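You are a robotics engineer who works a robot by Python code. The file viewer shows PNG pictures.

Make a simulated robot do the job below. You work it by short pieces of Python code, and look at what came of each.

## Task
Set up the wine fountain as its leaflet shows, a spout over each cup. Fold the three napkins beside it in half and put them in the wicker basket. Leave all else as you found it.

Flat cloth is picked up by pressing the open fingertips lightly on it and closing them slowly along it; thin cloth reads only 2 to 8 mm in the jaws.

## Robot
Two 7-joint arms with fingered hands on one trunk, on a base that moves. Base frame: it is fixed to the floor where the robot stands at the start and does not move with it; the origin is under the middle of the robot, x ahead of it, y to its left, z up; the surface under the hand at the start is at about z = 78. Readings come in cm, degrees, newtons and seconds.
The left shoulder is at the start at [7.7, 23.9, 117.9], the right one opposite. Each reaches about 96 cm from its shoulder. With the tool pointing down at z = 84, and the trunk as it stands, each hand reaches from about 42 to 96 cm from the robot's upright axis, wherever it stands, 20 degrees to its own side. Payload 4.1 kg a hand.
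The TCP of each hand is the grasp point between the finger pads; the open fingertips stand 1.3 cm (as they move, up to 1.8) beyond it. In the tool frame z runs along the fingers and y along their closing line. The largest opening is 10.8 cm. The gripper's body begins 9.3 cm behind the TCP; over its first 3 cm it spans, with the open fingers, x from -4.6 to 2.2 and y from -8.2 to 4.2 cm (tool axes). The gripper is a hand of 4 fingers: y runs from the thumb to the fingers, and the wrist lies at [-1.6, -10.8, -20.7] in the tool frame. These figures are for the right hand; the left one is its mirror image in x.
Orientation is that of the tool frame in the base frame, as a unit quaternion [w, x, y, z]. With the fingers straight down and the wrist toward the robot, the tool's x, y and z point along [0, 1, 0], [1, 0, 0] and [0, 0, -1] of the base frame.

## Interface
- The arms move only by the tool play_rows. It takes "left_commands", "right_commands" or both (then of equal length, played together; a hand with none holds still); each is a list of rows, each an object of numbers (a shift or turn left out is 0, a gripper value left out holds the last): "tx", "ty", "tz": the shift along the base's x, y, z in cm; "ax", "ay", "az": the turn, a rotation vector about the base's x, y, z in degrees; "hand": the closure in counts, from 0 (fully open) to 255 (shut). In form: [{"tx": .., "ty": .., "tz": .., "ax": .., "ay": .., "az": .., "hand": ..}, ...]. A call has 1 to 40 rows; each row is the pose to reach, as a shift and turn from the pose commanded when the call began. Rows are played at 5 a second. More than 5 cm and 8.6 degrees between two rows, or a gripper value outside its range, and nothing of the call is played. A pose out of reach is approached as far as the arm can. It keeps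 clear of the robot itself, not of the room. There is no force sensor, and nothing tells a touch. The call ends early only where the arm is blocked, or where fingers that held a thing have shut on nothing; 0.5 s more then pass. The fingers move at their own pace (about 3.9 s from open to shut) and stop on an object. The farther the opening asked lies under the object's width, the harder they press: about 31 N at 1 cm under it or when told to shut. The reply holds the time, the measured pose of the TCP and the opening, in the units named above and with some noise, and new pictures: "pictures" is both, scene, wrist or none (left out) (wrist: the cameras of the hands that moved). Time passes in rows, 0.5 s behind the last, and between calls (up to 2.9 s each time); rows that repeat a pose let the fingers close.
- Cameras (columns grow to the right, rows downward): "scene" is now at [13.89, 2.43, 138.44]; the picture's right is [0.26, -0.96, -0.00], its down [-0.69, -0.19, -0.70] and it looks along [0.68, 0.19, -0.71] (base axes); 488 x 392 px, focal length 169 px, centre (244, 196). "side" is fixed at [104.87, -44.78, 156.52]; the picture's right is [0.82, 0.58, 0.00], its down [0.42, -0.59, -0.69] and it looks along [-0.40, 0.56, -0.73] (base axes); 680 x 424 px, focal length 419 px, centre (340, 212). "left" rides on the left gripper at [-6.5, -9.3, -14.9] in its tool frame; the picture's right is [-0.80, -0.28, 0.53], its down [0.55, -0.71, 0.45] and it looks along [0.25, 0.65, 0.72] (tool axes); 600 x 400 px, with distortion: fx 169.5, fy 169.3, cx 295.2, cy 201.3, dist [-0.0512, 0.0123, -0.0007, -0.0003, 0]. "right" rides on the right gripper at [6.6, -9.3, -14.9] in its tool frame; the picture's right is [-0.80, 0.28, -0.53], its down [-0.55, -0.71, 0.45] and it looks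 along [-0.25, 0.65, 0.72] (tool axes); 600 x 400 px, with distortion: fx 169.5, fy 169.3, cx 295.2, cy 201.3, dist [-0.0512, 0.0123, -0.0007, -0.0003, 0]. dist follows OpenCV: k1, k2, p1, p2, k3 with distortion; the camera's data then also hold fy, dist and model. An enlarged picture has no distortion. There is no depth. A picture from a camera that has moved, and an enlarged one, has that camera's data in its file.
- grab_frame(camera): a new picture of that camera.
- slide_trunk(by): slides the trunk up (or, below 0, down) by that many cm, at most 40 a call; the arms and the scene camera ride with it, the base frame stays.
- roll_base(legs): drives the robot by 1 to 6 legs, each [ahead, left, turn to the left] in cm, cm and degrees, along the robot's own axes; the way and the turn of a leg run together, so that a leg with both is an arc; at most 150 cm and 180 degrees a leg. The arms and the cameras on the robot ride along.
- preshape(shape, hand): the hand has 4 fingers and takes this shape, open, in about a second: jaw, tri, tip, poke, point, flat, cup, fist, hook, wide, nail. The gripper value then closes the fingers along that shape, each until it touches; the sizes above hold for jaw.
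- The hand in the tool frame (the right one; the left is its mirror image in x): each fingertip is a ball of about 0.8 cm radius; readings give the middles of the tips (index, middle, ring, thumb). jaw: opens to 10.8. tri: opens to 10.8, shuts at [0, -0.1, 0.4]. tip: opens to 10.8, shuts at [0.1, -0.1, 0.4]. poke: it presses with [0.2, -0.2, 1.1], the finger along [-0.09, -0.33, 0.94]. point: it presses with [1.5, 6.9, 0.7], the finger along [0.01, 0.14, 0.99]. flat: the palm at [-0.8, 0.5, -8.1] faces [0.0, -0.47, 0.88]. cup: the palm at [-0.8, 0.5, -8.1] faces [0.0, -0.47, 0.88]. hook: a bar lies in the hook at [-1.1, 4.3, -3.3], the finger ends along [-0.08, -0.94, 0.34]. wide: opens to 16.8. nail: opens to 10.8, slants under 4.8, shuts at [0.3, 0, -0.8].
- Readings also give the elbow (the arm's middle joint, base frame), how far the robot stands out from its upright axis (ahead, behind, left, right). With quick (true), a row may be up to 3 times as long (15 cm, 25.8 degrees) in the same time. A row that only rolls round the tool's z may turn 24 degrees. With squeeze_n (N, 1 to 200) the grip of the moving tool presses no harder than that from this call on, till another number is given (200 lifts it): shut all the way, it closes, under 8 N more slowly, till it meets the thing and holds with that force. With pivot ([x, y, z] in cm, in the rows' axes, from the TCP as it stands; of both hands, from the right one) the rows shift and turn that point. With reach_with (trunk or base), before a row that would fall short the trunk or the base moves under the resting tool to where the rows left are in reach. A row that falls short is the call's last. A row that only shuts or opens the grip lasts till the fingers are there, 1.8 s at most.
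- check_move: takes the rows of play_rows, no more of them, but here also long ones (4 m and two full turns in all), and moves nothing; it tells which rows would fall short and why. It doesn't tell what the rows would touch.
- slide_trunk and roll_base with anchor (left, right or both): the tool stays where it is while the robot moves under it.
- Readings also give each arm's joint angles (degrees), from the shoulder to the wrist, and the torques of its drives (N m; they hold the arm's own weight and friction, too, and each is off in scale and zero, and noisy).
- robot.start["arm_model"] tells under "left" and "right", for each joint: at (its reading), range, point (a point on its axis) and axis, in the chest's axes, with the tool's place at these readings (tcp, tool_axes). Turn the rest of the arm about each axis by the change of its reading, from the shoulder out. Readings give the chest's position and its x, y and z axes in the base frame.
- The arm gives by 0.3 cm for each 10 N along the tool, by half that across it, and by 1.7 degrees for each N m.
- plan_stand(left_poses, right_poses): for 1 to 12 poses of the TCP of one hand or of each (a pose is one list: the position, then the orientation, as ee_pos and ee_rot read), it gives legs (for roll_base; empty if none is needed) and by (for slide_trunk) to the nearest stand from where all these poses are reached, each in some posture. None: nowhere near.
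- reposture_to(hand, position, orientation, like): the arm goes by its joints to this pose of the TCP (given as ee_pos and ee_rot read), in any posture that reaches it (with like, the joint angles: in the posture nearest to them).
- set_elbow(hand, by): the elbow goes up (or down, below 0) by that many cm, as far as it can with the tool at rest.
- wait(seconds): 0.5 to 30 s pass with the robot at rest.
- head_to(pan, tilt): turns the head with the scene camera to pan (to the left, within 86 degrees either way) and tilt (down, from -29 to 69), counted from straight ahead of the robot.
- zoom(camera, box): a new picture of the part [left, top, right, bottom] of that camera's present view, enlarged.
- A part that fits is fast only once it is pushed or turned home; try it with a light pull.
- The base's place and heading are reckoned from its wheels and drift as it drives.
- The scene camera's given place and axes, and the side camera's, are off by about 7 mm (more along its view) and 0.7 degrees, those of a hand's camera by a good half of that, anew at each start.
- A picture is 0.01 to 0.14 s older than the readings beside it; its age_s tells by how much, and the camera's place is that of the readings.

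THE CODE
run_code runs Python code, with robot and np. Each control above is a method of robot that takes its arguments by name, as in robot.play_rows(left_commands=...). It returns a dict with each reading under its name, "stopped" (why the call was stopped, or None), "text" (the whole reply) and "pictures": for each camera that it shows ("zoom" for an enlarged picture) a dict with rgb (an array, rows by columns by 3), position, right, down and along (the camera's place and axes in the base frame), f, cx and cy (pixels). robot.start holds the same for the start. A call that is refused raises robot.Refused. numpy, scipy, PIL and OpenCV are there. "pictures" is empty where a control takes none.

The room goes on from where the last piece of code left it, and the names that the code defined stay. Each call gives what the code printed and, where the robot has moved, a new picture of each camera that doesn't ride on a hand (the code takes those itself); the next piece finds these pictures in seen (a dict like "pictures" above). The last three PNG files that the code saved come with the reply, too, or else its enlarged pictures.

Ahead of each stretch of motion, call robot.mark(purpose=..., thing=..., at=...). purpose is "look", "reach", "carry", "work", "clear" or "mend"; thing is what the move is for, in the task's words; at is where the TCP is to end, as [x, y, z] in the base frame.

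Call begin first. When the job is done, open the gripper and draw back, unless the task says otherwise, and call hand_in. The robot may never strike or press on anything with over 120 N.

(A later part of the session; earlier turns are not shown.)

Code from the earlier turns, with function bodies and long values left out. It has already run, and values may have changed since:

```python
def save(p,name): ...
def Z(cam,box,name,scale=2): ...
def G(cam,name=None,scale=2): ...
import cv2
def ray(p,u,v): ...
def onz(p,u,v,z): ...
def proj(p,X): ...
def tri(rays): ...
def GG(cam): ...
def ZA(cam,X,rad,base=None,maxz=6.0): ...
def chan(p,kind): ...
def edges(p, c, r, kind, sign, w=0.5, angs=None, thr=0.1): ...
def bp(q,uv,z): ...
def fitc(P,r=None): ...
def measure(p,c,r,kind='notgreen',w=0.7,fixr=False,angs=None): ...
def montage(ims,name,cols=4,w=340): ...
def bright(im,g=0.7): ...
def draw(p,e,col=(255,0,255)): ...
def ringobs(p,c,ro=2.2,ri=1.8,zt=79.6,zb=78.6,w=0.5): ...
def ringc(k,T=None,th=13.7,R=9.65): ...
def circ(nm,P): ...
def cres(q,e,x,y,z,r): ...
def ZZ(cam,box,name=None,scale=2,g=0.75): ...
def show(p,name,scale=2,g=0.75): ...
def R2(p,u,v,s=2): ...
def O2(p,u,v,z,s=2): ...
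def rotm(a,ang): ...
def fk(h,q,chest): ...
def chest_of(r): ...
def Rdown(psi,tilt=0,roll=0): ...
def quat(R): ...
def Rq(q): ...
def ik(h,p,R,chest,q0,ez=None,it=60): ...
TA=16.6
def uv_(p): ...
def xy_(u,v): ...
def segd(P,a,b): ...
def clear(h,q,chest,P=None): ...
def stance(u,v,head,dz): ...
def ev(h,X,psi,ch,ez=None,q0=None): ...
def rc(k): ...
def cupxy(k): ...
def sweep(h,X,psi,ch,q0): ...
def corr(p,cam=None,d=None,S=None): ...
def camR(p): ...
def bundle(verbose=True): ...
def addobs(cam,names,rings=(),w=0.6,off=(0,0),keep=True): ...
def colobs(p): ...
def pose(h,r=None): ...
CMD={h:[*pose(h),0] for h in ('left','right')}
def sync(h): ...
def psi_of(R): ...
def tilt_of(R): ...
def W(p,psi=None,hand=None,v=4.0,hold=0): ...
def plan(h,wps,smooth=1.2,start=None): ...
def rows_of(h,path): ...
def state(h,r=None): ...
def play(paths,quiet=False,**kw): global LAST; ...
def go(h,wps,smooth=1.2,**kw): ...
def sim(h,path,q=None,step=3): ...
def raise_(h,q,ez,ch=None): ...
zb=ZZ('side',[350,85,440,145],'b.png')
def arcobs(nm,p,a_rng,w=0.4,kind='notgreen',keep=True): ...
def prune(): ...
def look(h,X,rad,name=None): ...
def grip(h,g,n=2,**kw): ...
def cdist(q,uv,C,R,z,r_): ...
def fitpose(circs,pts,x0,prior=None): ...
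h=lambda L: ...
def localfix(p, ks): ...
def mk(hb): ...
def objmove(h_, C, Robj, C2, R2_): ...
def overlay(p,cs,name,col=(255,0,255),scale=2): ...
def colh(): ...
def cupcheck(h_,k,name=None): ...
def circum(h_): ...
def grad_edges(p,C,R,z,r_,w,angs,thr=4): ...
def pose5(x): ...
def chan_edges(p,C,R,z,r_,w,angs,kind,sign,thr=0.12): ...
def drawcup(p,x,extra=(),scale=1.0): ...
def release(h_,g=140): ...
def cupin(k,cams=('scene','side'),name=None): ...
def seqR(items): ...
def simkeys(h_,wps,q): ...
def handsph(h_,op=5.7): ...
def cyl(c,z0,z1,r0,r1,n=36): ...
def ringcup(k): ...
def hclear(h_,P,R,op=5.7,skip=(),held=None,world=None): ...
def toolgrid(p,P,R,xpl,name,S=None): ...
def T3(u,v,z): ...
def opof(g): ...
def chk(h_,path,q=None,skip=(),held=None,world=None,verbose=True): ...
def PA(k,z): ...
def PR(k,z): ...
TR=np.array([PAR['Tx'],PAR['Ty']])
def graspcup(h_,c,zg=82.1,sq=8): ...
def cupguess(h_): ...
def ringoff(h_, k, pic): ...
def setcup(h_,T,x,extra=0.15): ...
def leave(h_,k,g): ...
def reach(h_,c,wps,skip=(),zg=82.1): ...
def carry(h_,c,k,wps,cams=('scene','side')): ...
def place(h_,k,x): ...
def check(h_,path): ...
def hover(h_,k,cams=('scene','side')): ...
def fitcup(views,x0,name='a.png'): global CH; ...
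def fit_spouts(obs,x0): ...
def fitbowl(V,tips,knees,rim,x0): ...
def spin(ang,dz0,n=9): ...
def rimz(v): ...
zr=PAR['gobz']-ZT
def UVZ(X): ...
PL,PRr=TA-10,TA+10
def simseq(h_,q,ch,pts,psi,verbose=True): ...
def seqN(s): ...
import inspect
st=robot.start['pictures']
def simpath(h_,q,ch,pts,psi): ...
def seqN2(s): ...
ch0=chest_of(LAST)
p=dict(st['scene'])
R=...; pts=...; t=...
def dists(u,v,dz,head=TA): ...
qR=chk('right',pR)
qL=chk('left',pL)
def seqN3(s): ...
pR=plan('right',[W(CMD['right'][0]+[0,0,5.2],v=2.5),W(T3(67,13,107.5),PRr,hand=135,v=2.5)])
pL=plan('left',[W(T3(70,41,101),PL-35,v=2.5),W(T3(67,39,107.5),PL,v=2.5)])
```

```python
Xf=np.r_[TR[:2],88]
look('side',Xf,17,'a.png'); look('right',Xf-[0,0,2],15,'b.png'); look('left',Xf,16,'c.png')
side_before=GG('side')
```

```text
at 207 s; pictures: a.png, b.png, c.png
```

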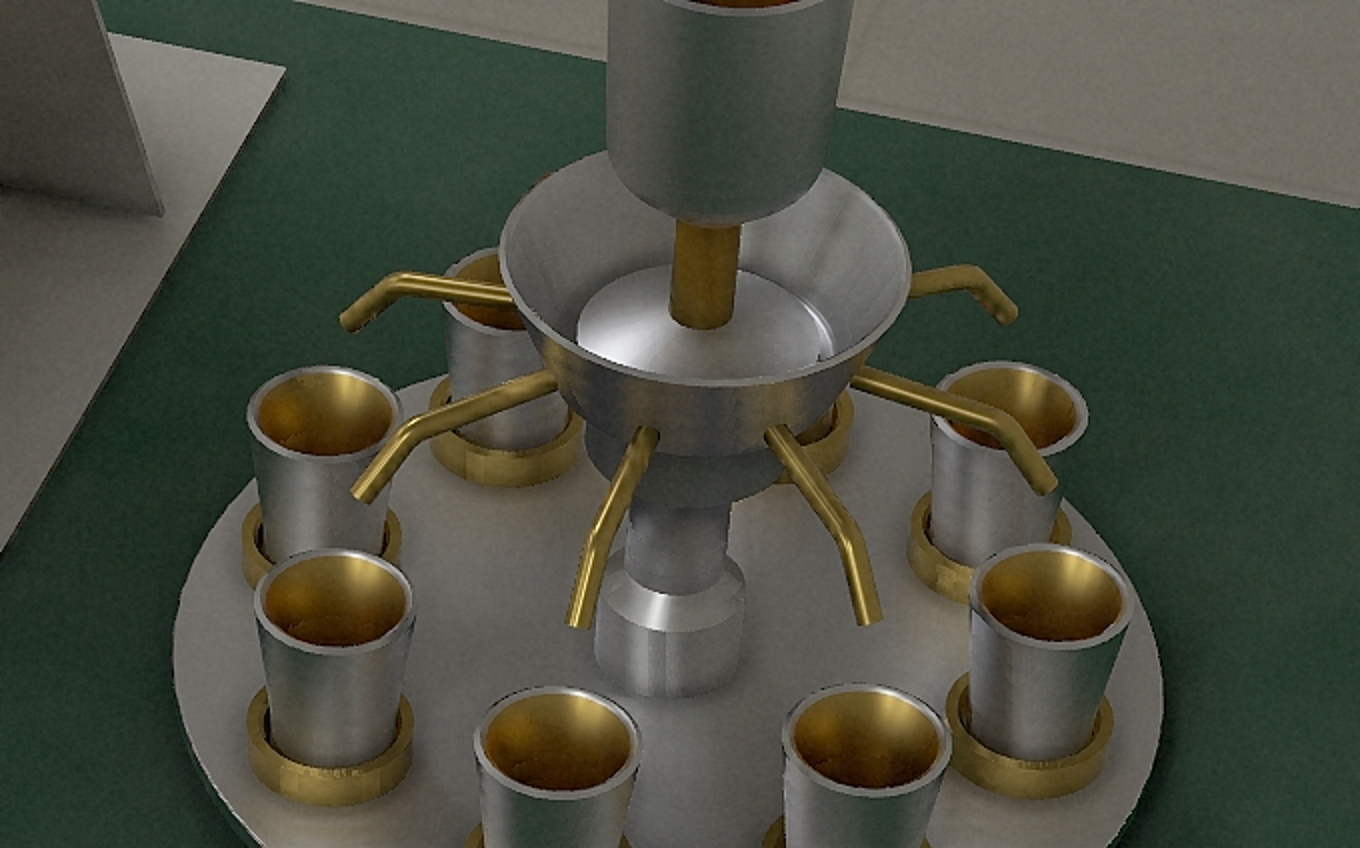

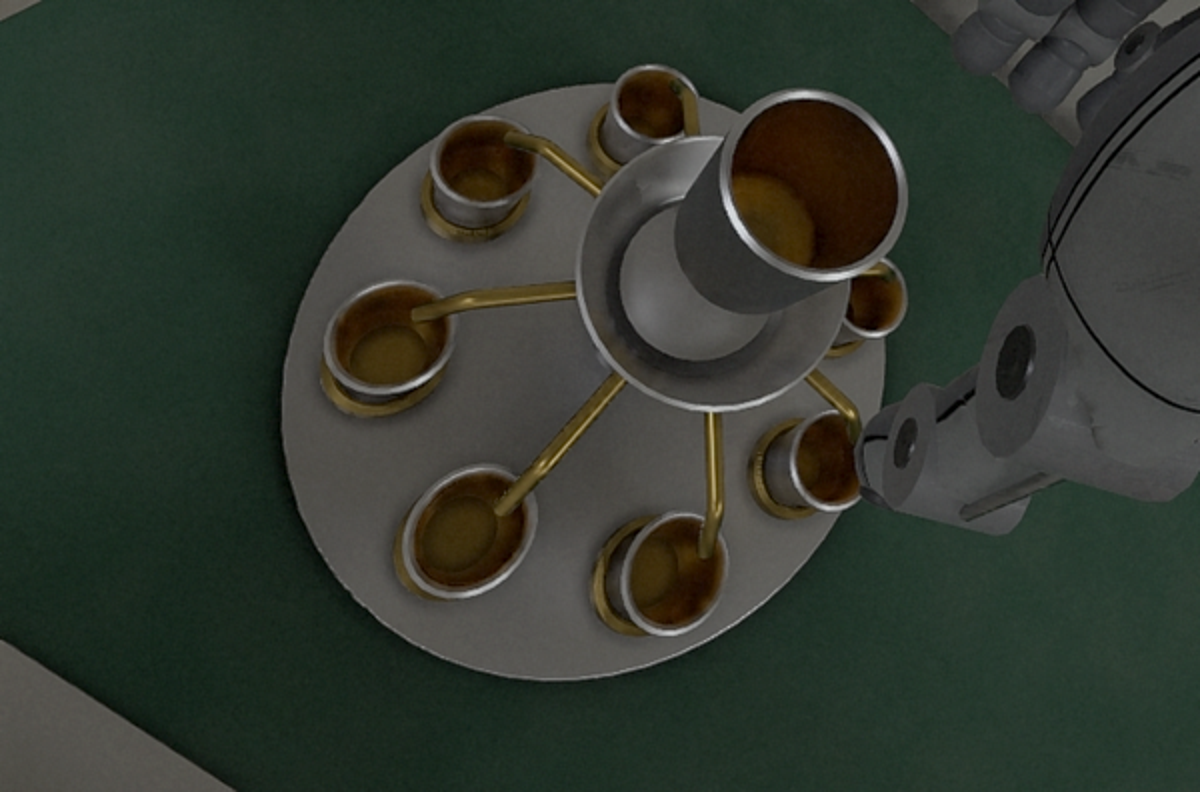

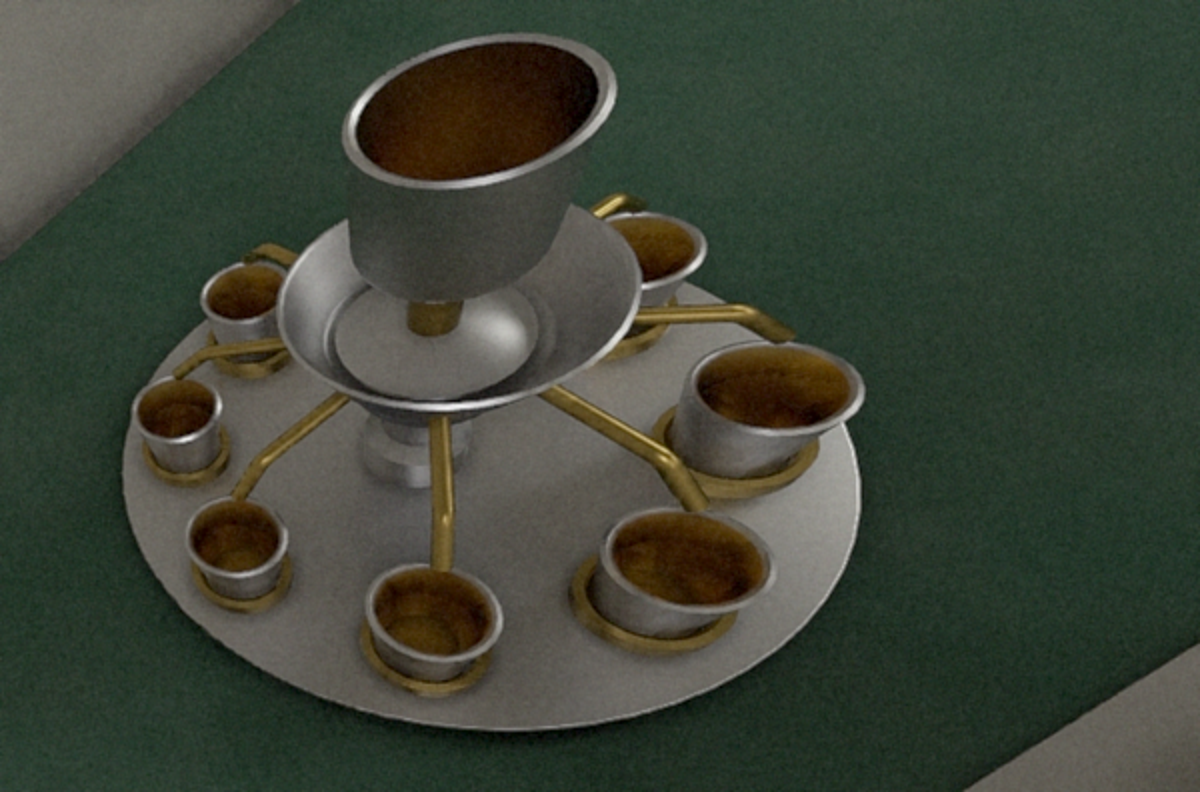

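```python
q=corr(side_before); im=cv2.resize(bright(side_before['rgb'],0.75),None,fx=2,fy=2)
for u in range(-25,45,10):
    for v in range(-105,0,10):
        a=proj(q,T3(u,v,0))[0]*2
        if 0<a[0]<1360 and 0<a[1]<848: cv2.circle(im,(int(a[0]),int(a[1])),3,(255,0,255),-1); cv2.putText(im,f'{u},{v}',(int(a[0])+3,int(a[1])),0,0.35,(0,0,0),1)
save(im,'a.png'); show(GG('left'),'b.png'); show(GG('right'),'c.png')
```

```text
at 207 s; pictures: a.png, b.png, c.png
```

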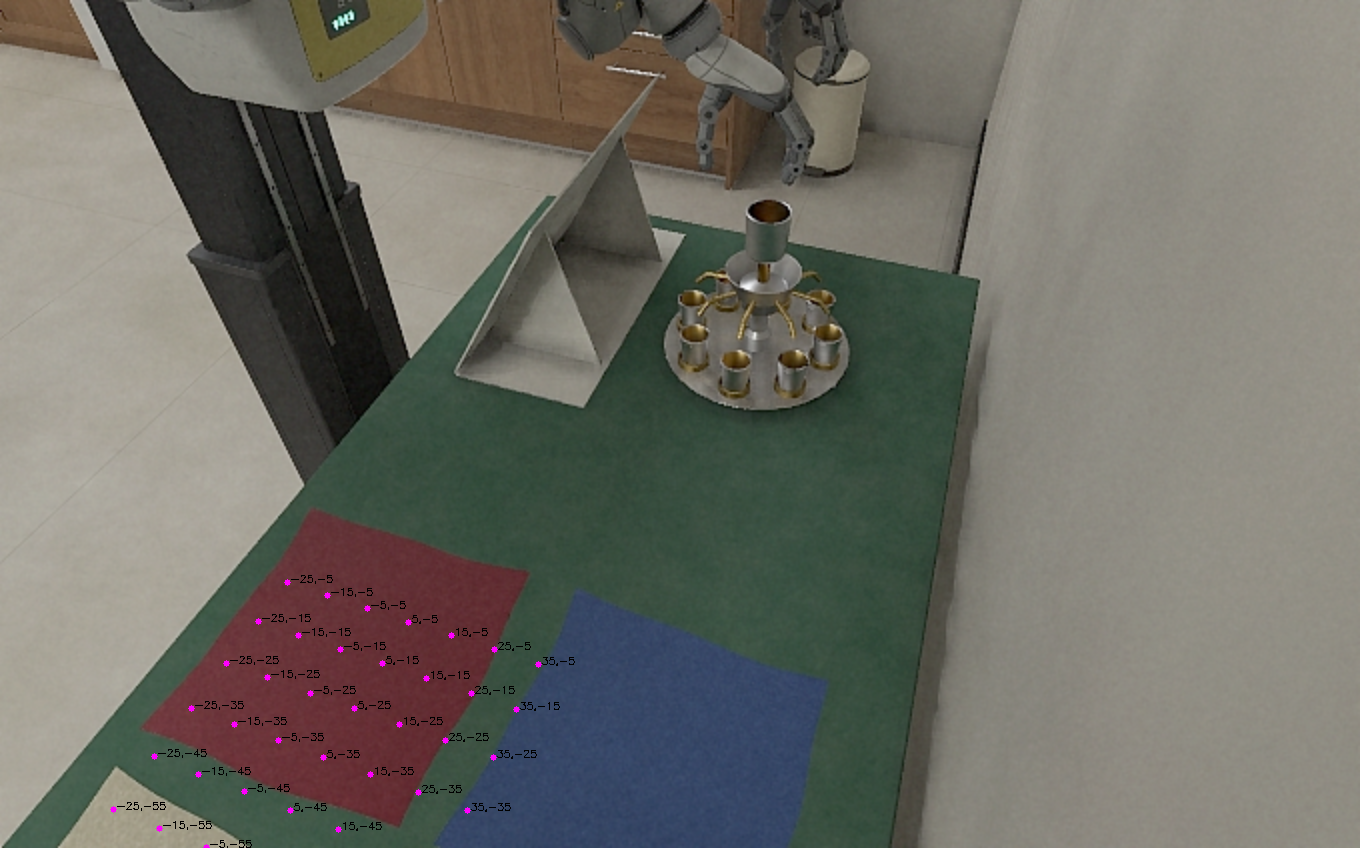

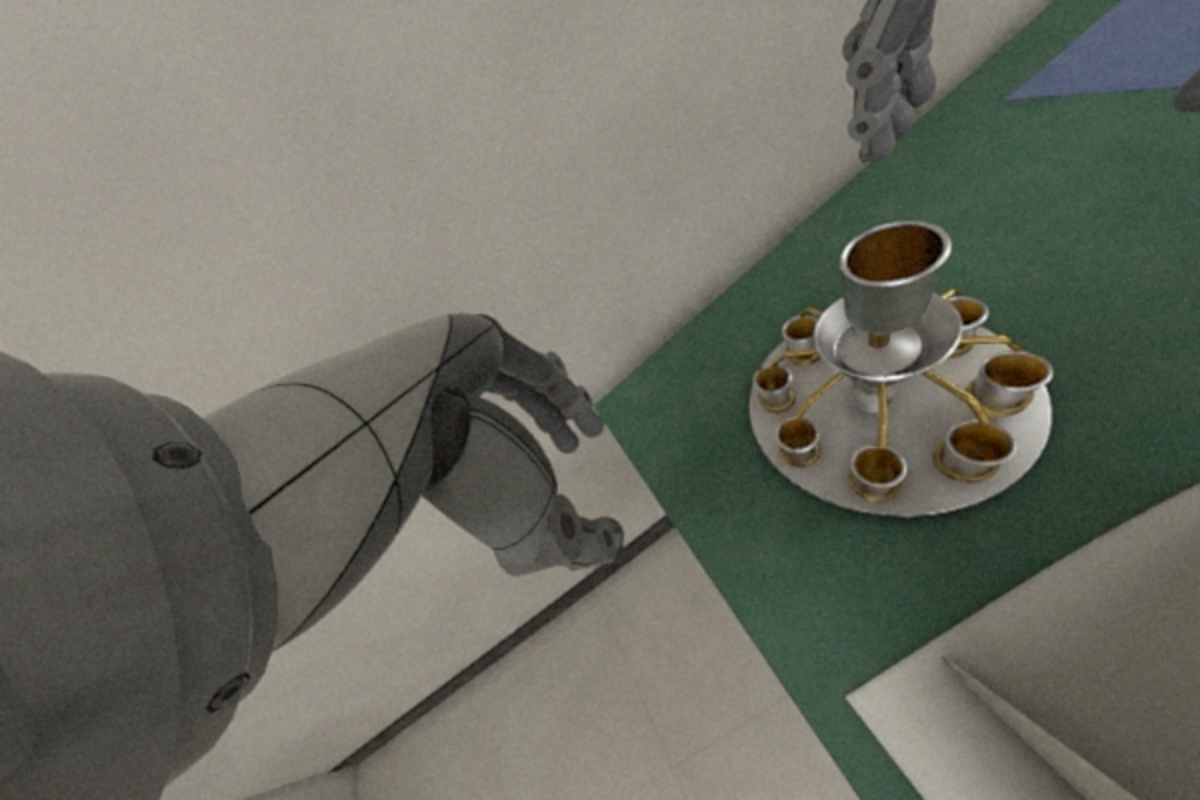

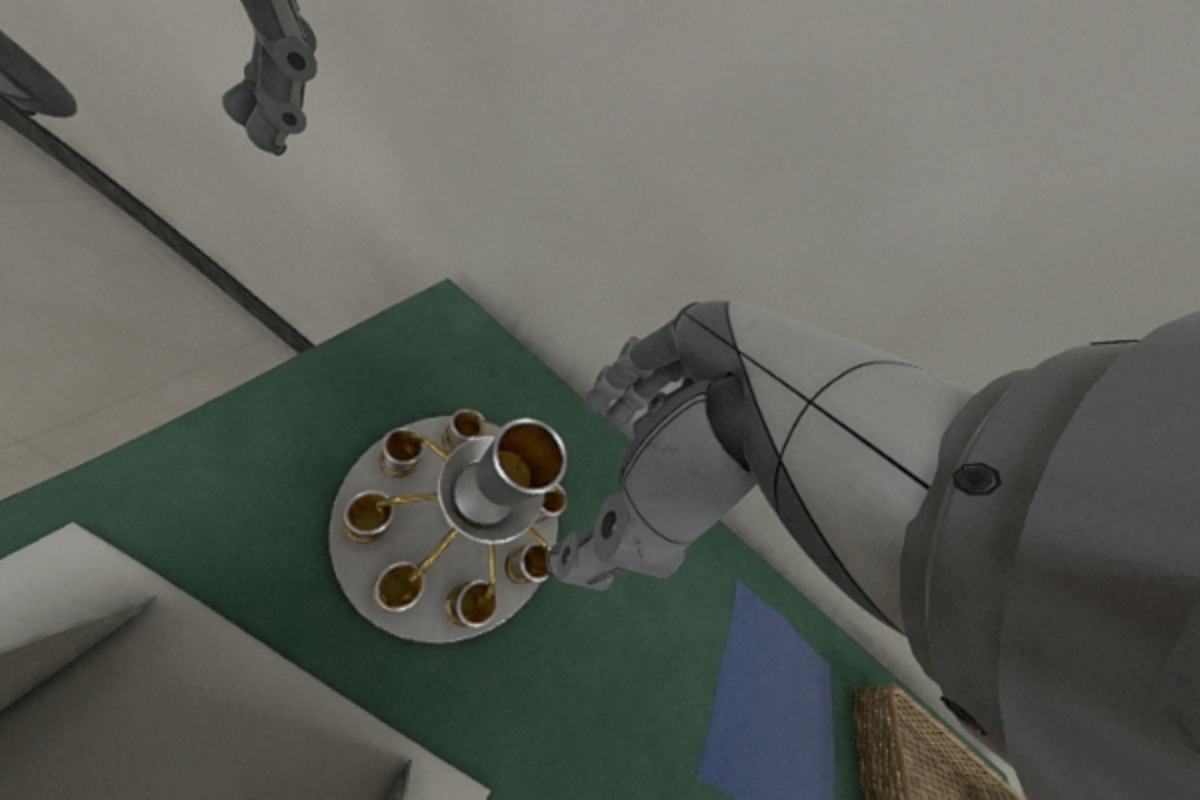

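```python
robot.mark(purpose='look',thing='way to the napkins',at=[float(x) for x in CMD['right'][0]])
r=robot.head_to(pan=-60,tilt=55); LAST=r
p=GG('scene'); q=corr(p); im=cv2.resize(bright(p['rgb'],0.75),None,fx=2.5,fy=2.5,interpolation=cv2.INTER_CUBIC)
for u in range(-20,45,15):
    for v in range(-100,-20,15):
        a=proj(q,T3(u,v,0))[0]*2.5
        cv2.circle(im,(int(a[0]),int(a[1])),2,(255,0,255),-1)
save(im,'a.png')
```

```text
at 209 s; pictures: scene, side, a.png
```

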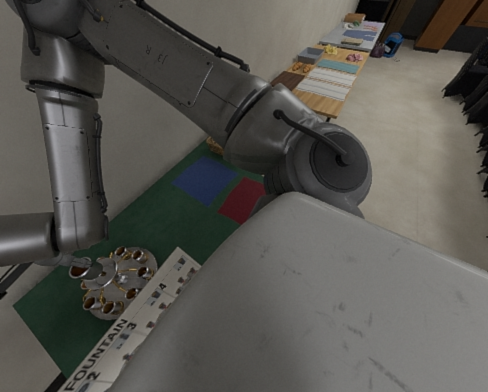

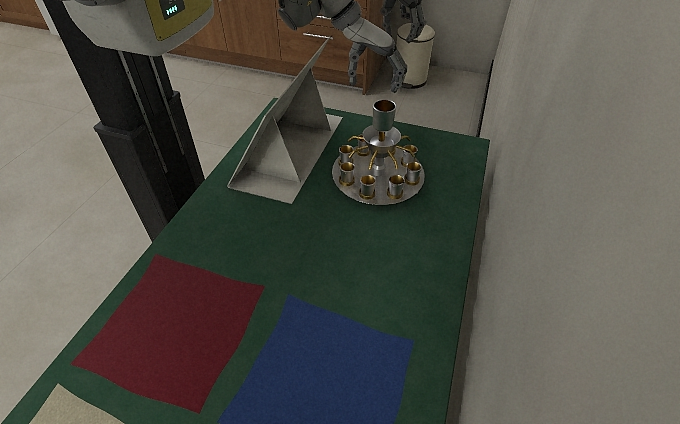

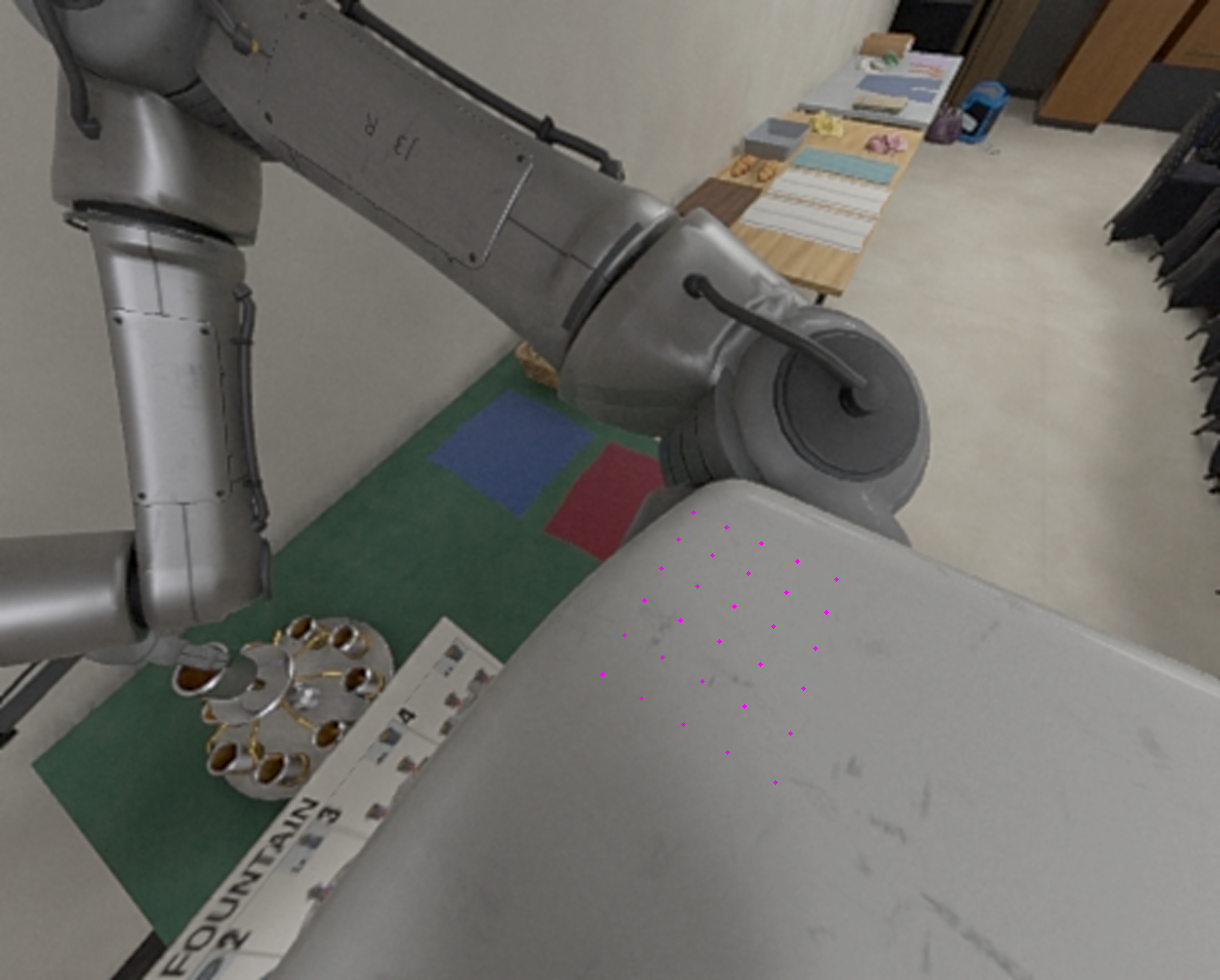

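```python
tgt=T3(64.7,-57.7,107.5)
robot.mark(purpose='reach',thing='napkins',at=[float(x) for x in tgt])
robot.head_to(pan=-6,tilt=50)
r=robot.roll_base(legs=[[-2.3,-70.7,0]]); LAST=r; print(r['text'])
sync('left'); sync('right'); CUR=2
print(uv_(r['robot x, y, heading'][:2]))
sc=GG('scene'); show(sc,'a.png',2.5); show(GG('right'),'b.png'); show(GG('left'),'c.png')
```

```text
time_s: 214.2
left_ee_pos: [71.21, -12.31, 107.53]
left_ee_rot: [0.0, 0.665, 0.747, 0.0]
left_opening: 4.75
left_shape: tri
left_fingertips: [[-0.98, 3.08, 0.36], [0.92, 3.27, 0.31], [2.72, -0.78, -6.03], [0.25, -3.23, 0.34]]
left_joint angles: [46.0, 88.8, -66.1, 135.5, 40.0, -51.5, 68.1]
left_joint torques: [13.42, 10.97, 9.3, 1.36, -1.15, 0.24, -0.25]
left_elbow: [30.6, 4.1, 136.0]
right_ee_pos: [78.67, -37.2, 107.5]
right_ee_rot: [-0.002, 0.525, 0.851, -0.001]
right_opening: 7.89
right_shape: wide
right_fingertips: [[0.76, 4.65, 0.37], [-1.0, 4.7, 0.3], [-2.85, 4.89, 0.01], [-0.43, -4.74, 0.27]]
right_joint angles: [111.2, 27.3, -118.2, 123.2, 45.3, -59.1, 129.4]
right_joint torques: [19.17, 8.04, 7.21, -2.37, -1.09, -0.42, 0.02]
right_elbow: [78.6, -68.7, 149.7]
trunk travel left (down, up): [-84.5, 9.5]
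robot x, y, heading: [28.67, -59.43, 16.5]
stands out: [62.0, 29.0, 68.0, 32.0]
chest position: [29.19, -59.43, 133.8]
chest axes: [[0.9577, 0.2878, -0.0038], [-0.2878, 0.9577, 0.0006], [0.0038, 0.0005, 1.0]]
head pan, tilt: [-6.1, 50.1]
[ 10.5  -65.14]
at 214 s; pictures: scene, side, a.png, b.png, c.png
```

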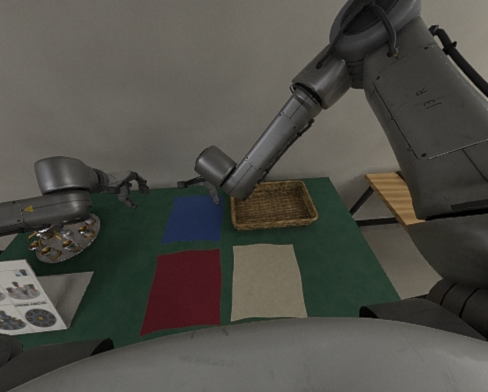

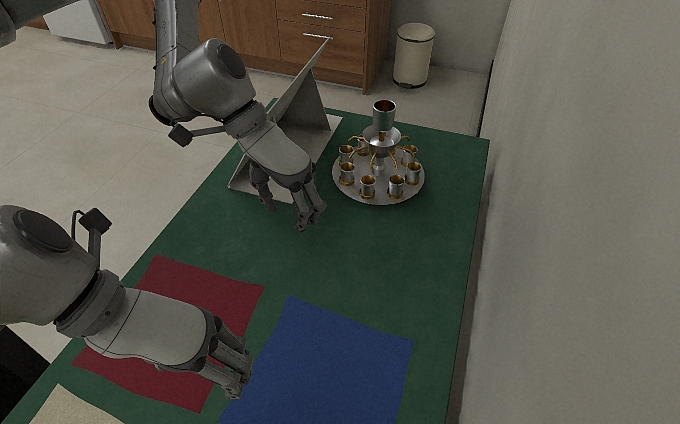

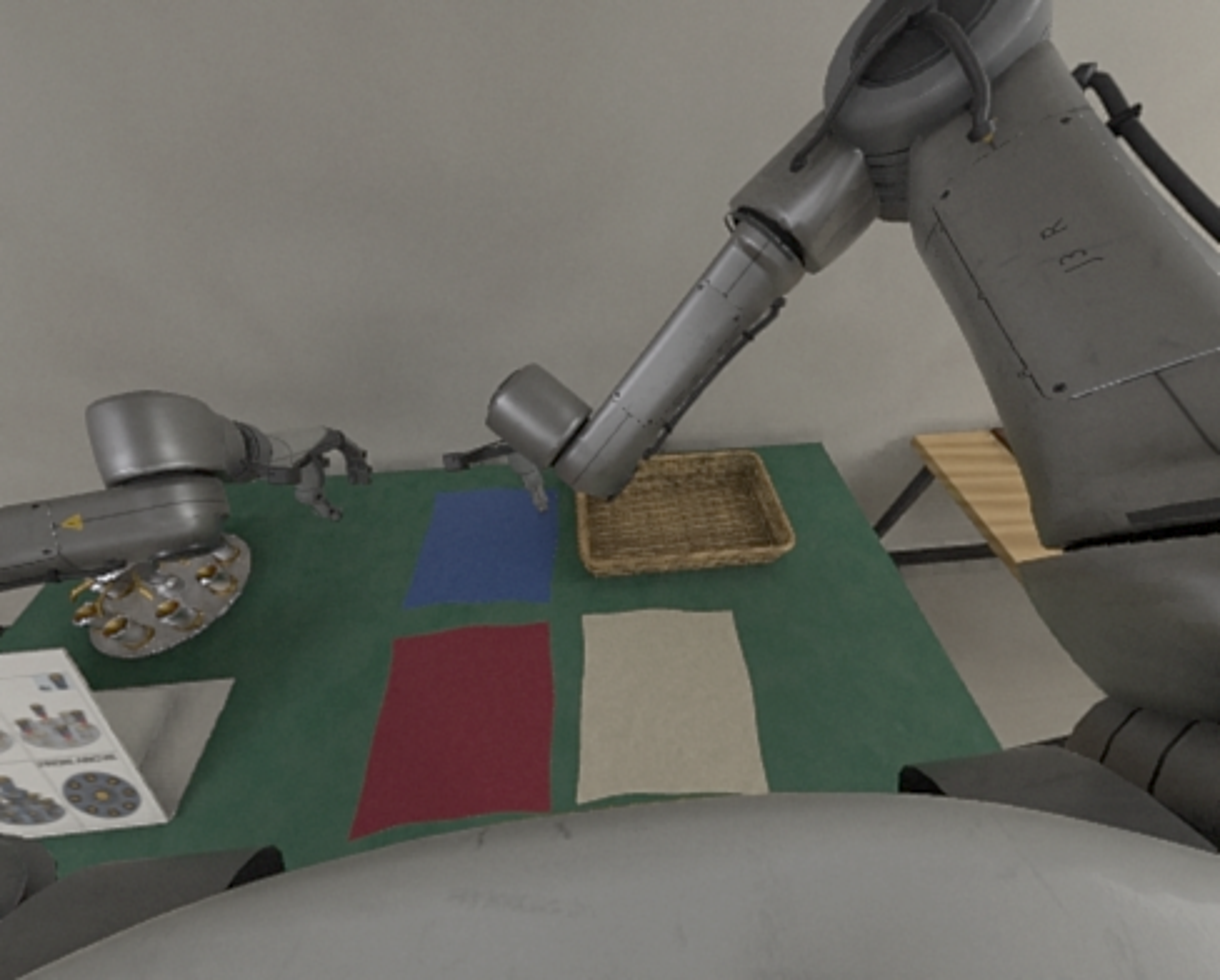

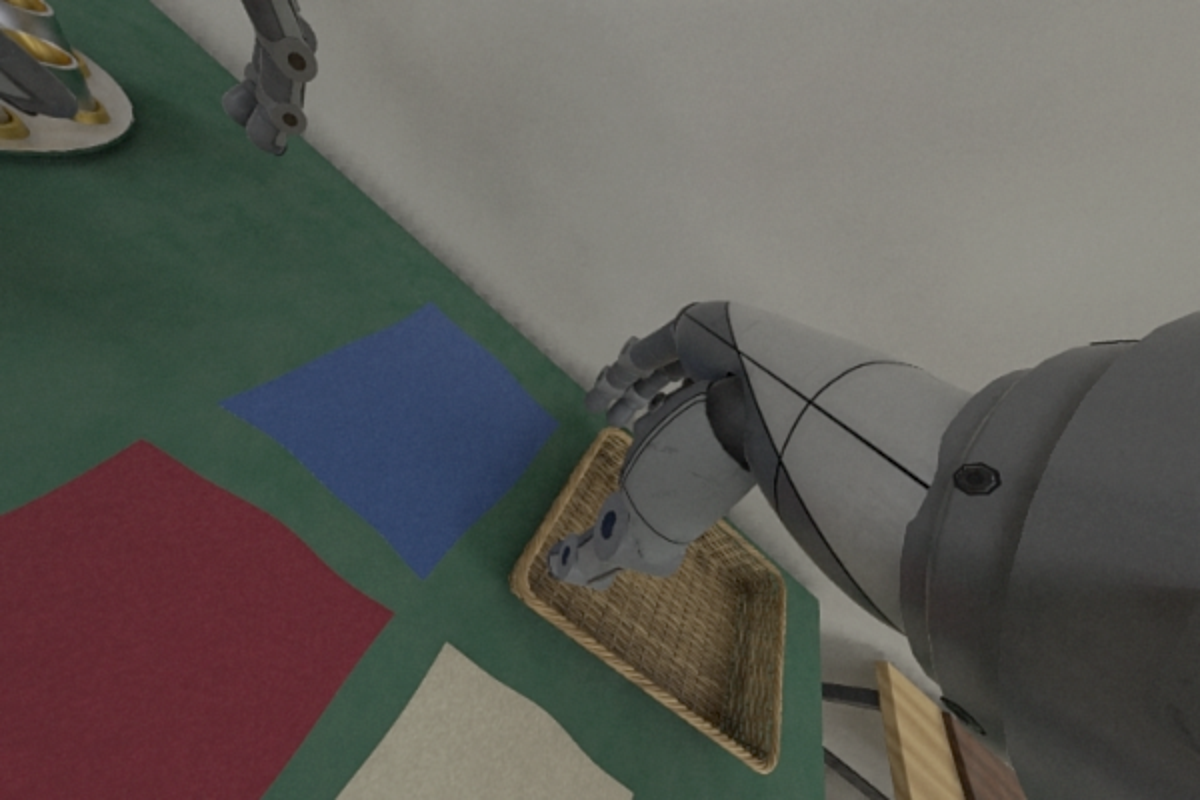

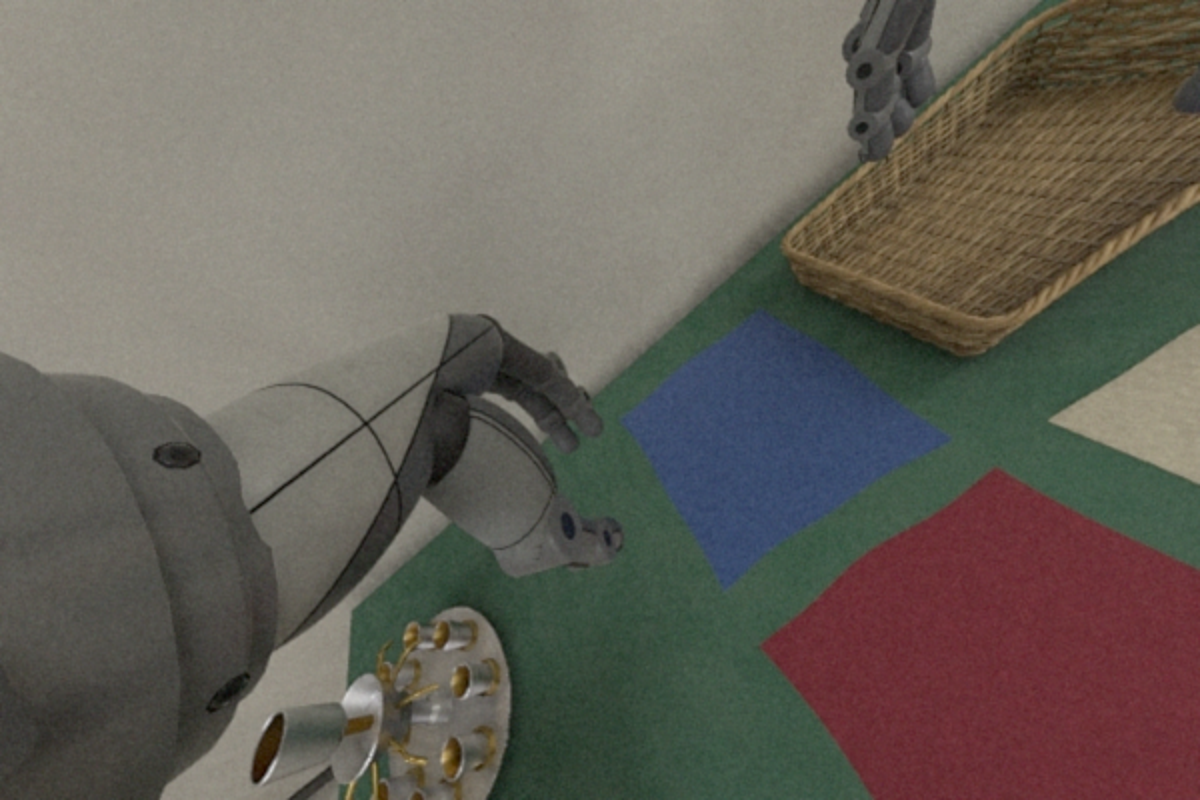

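```python
def ortho(p,z,ur=(20,100),vr=(-20,-110),res=12,g=0.75,grid=True):
    q=corr(p); U=np.arange(ur[1],ur[0],-1/res); V=np.arange(vr[0],vr[1],-1/res)
    VV,UU=np.meshgrid(V,U); a=np.radians(TA)
    X=np.c_[(UU*np.cos(a)-VV*np.sin(a)).ravel(),(UU*np.sin(a)+VV*np.cos(a)).ravel(),np.full(UU.size,z)]
    uv=proj(q,X).astype(np.float32); c=(X-q['position'])@camR(q).T; bad=(c[:,2]<1)|(np.hypot(c[:,0],c[:,1])>2.4*c[:,2]); uv[bad]=-10
    im=cv2.remap(bright(p['rgb'],g),uv[:,0].reshape(UU.shape)-0.5,uv[:,1].reshape(UU.shape)-0.5,cv2.INTER_CUBIC)
    if grid:
        for u in range(int(np.ceil(ur[0]/5)*5),int(ur[1])+1,5):
            y=int((ur[1]-u)*res); cv2.putText(im,str(u),(0,y+4),0,0.4,(255,255,0),1)
            for v in range(int(np.ceil(vr[1]/5)*5),int(vr[0])+1,5):
                cv2.circle(im,(int((vr[0]-v)*res),y),1,(255,255,255),-1)
        for v in range(int(np.ceil(vr[1]/5)*5),int(vr[0])+1,5): cv2.putText(im,str(v),(int((vr[0]-v)*res)-12,10),0,0.4,(255,255,0),1)
    return im
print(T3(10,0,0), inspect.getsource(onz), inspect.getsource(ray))
zs=ZZ('scene',[130,170,330,335]); 
save(ortho(zs,78.3),'a.png')
pr=GG('right'); pl=GG('left')
save(ortho(pr,78.3),'b.png'); save(ortho(pl,78.3),'c.png')
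```

```text
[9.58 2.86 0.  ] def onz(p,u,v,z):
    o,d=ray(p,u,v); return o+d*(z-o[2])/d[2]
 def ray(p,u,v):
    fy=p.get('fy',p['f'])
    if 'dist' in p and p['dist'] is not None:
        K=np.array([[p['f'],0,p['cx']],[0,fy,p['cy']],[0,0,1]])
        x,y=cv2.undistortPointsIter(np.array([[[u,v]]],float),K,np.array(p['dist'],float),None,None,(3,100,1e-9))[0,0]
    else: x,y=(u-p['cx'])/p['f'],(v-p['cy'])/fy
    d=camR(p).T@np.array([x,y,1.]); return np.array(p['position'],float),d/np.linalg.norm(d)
at 214 s; pictures: a.png, b.png, c.png
```

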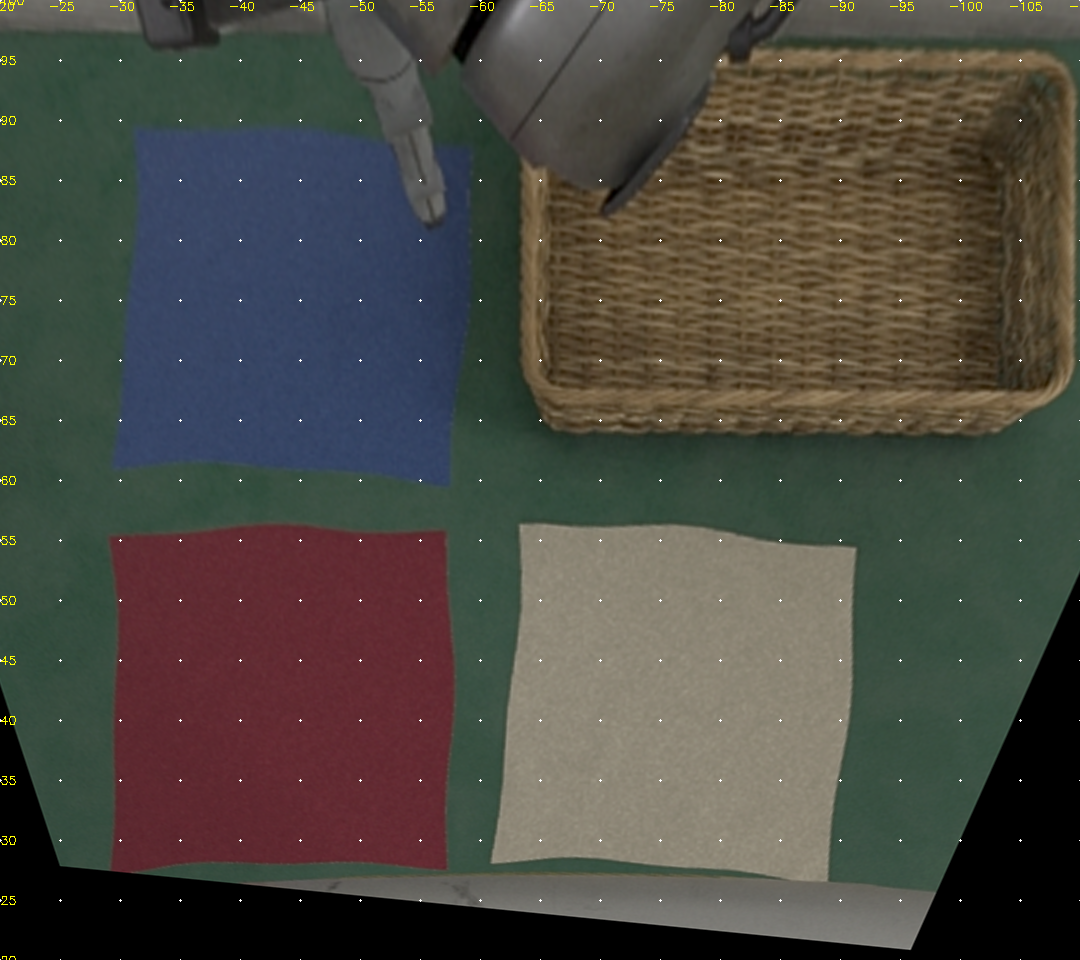

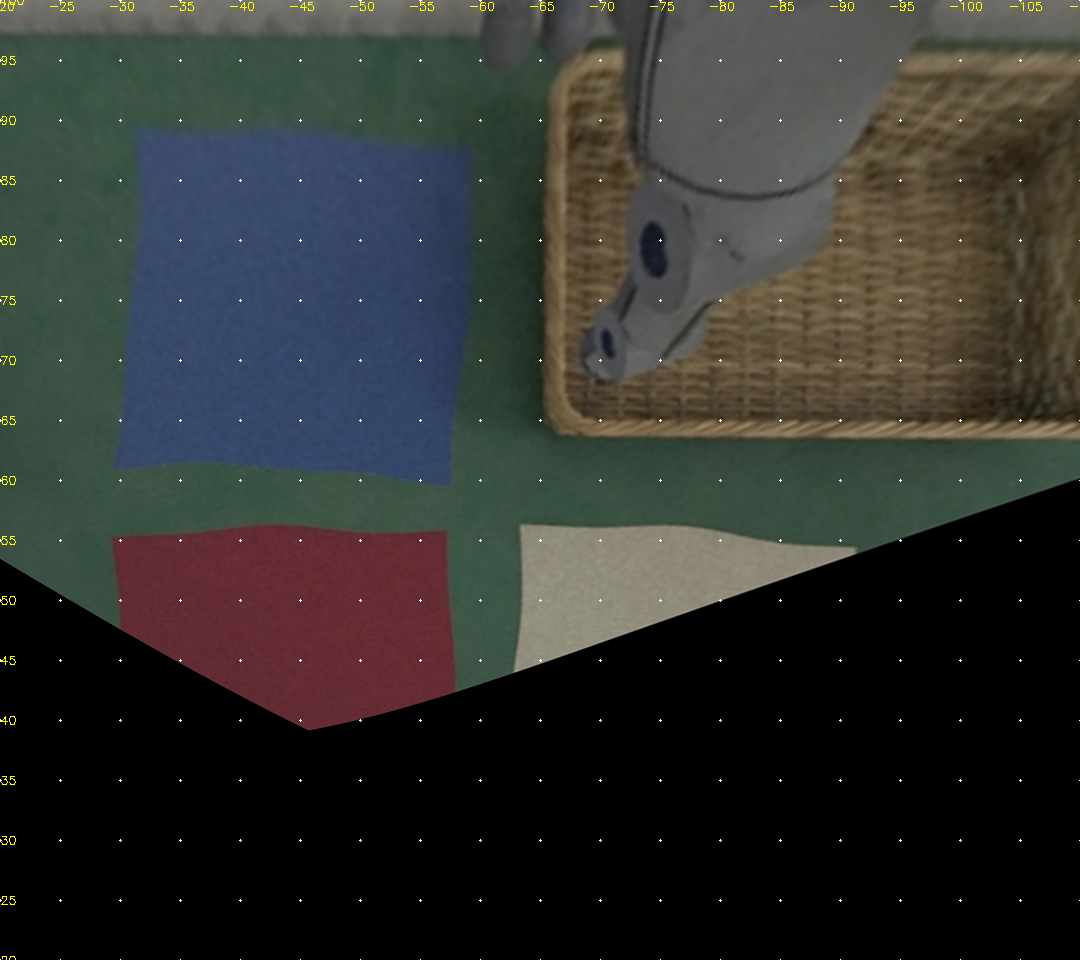

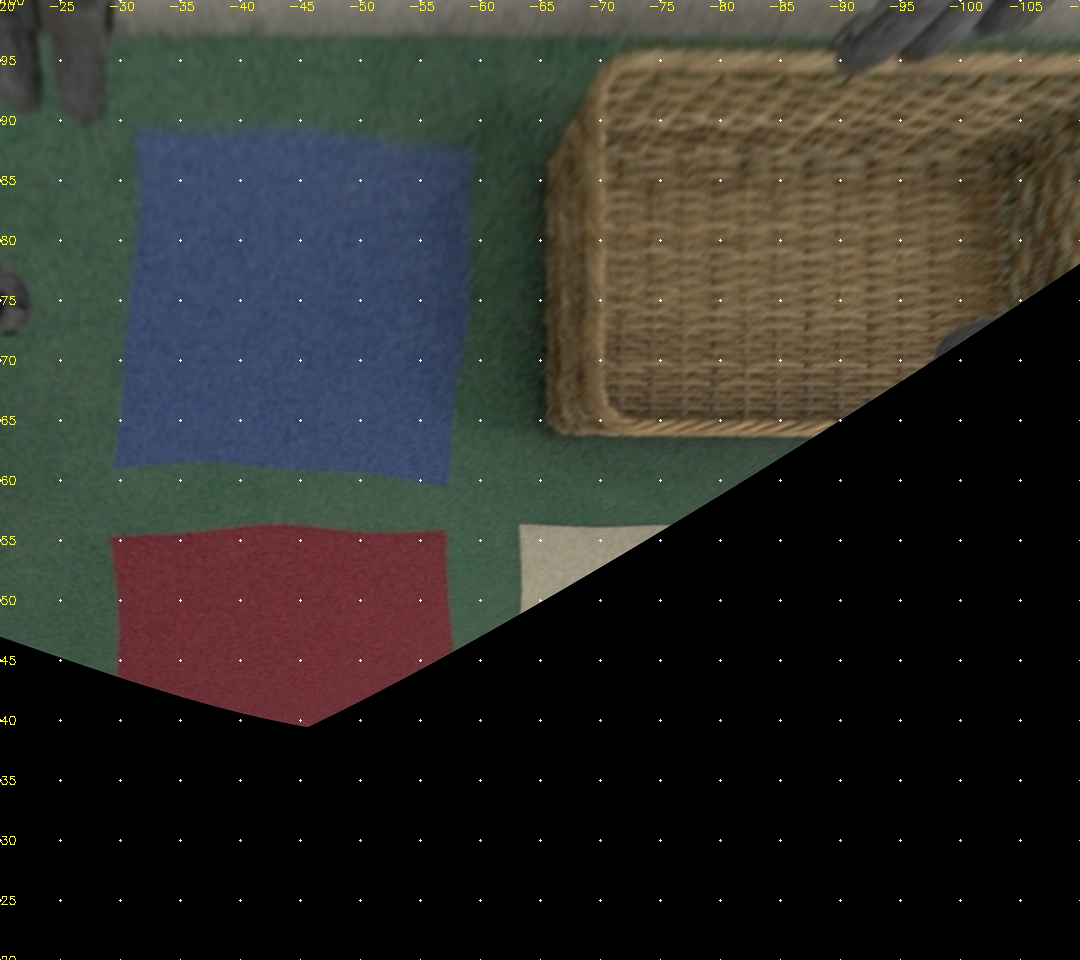

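```python
zb=ZZ('scene',[222,165,330,250]); zr=look('right',T3(75,-84,82),24); zl=look('left',T3(75,-84,82),24)
for z,n in ((85.5,'a.png'),(79.0,'b.png')):
    ims=[ortho(p,z,(57,95),(-58,-110),12) for p in (zb,zr,zl)]
    mix=np.dstack([cv2.cvtColor(i,cv2.COLOR_RGB2GRAY) for i in ims])
    save(np.vstack([np.hstack(ims[:2]),np.hstack([ims[2],mix])]),n)
show(zb,'c.png',2.5)
```

```text
Traceback (most recent call last):
  File "code104", line 1, in <module>
    zb=ZZ('scene',[222,165,330,250]); zr=look('right',T3(75,-84,82),24); zl=look('left',T3(75,-84,82),24)
                                                                            ~~~~^^^^^^^^^^^^^^^^^^^^^^^^^
  File "code25", line 6, in look
    p=ZA(h,X,rad); p['st']=CUR
                   ~^^^^^^
TypeError: 'NoneType' object does not support item assignment
at 214 s; pictures: 657_zoom.png, 659_zoom.png
```

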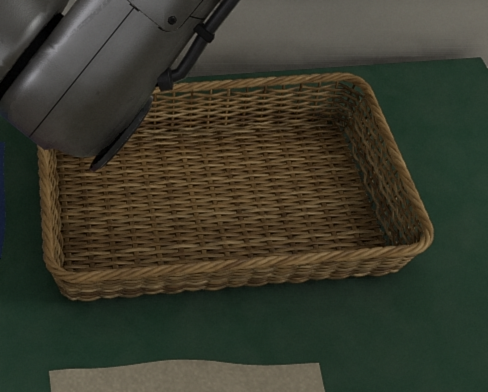

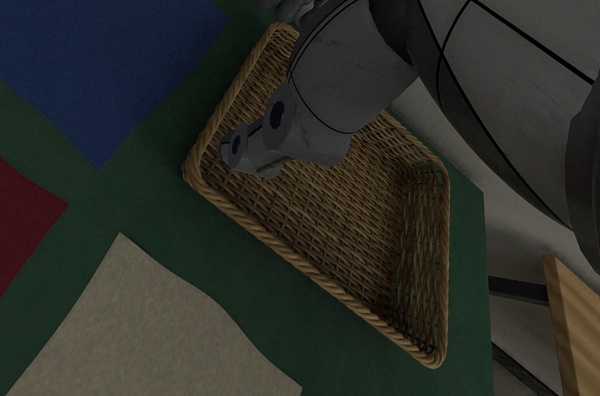

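```python
zl=ZZ('left',[360,0,600,180])
for z,n in ((85.5,'a.png'),(79.0,'b.png')):
    ims=[ortho(p,z,(57,95),(-58,-110),12) for p in (zb,zr,zl)]
    mix=np.dstack([cv2.cvtColor(i,cv2.COLOR_RGB2GRAY) for i in ims])
    save(np.vstack([np.hstack(ims[:2]),np.hstack([ims[2],mix])]),n)
```

```text
at 214 s; pictures: a.png, b.png
```

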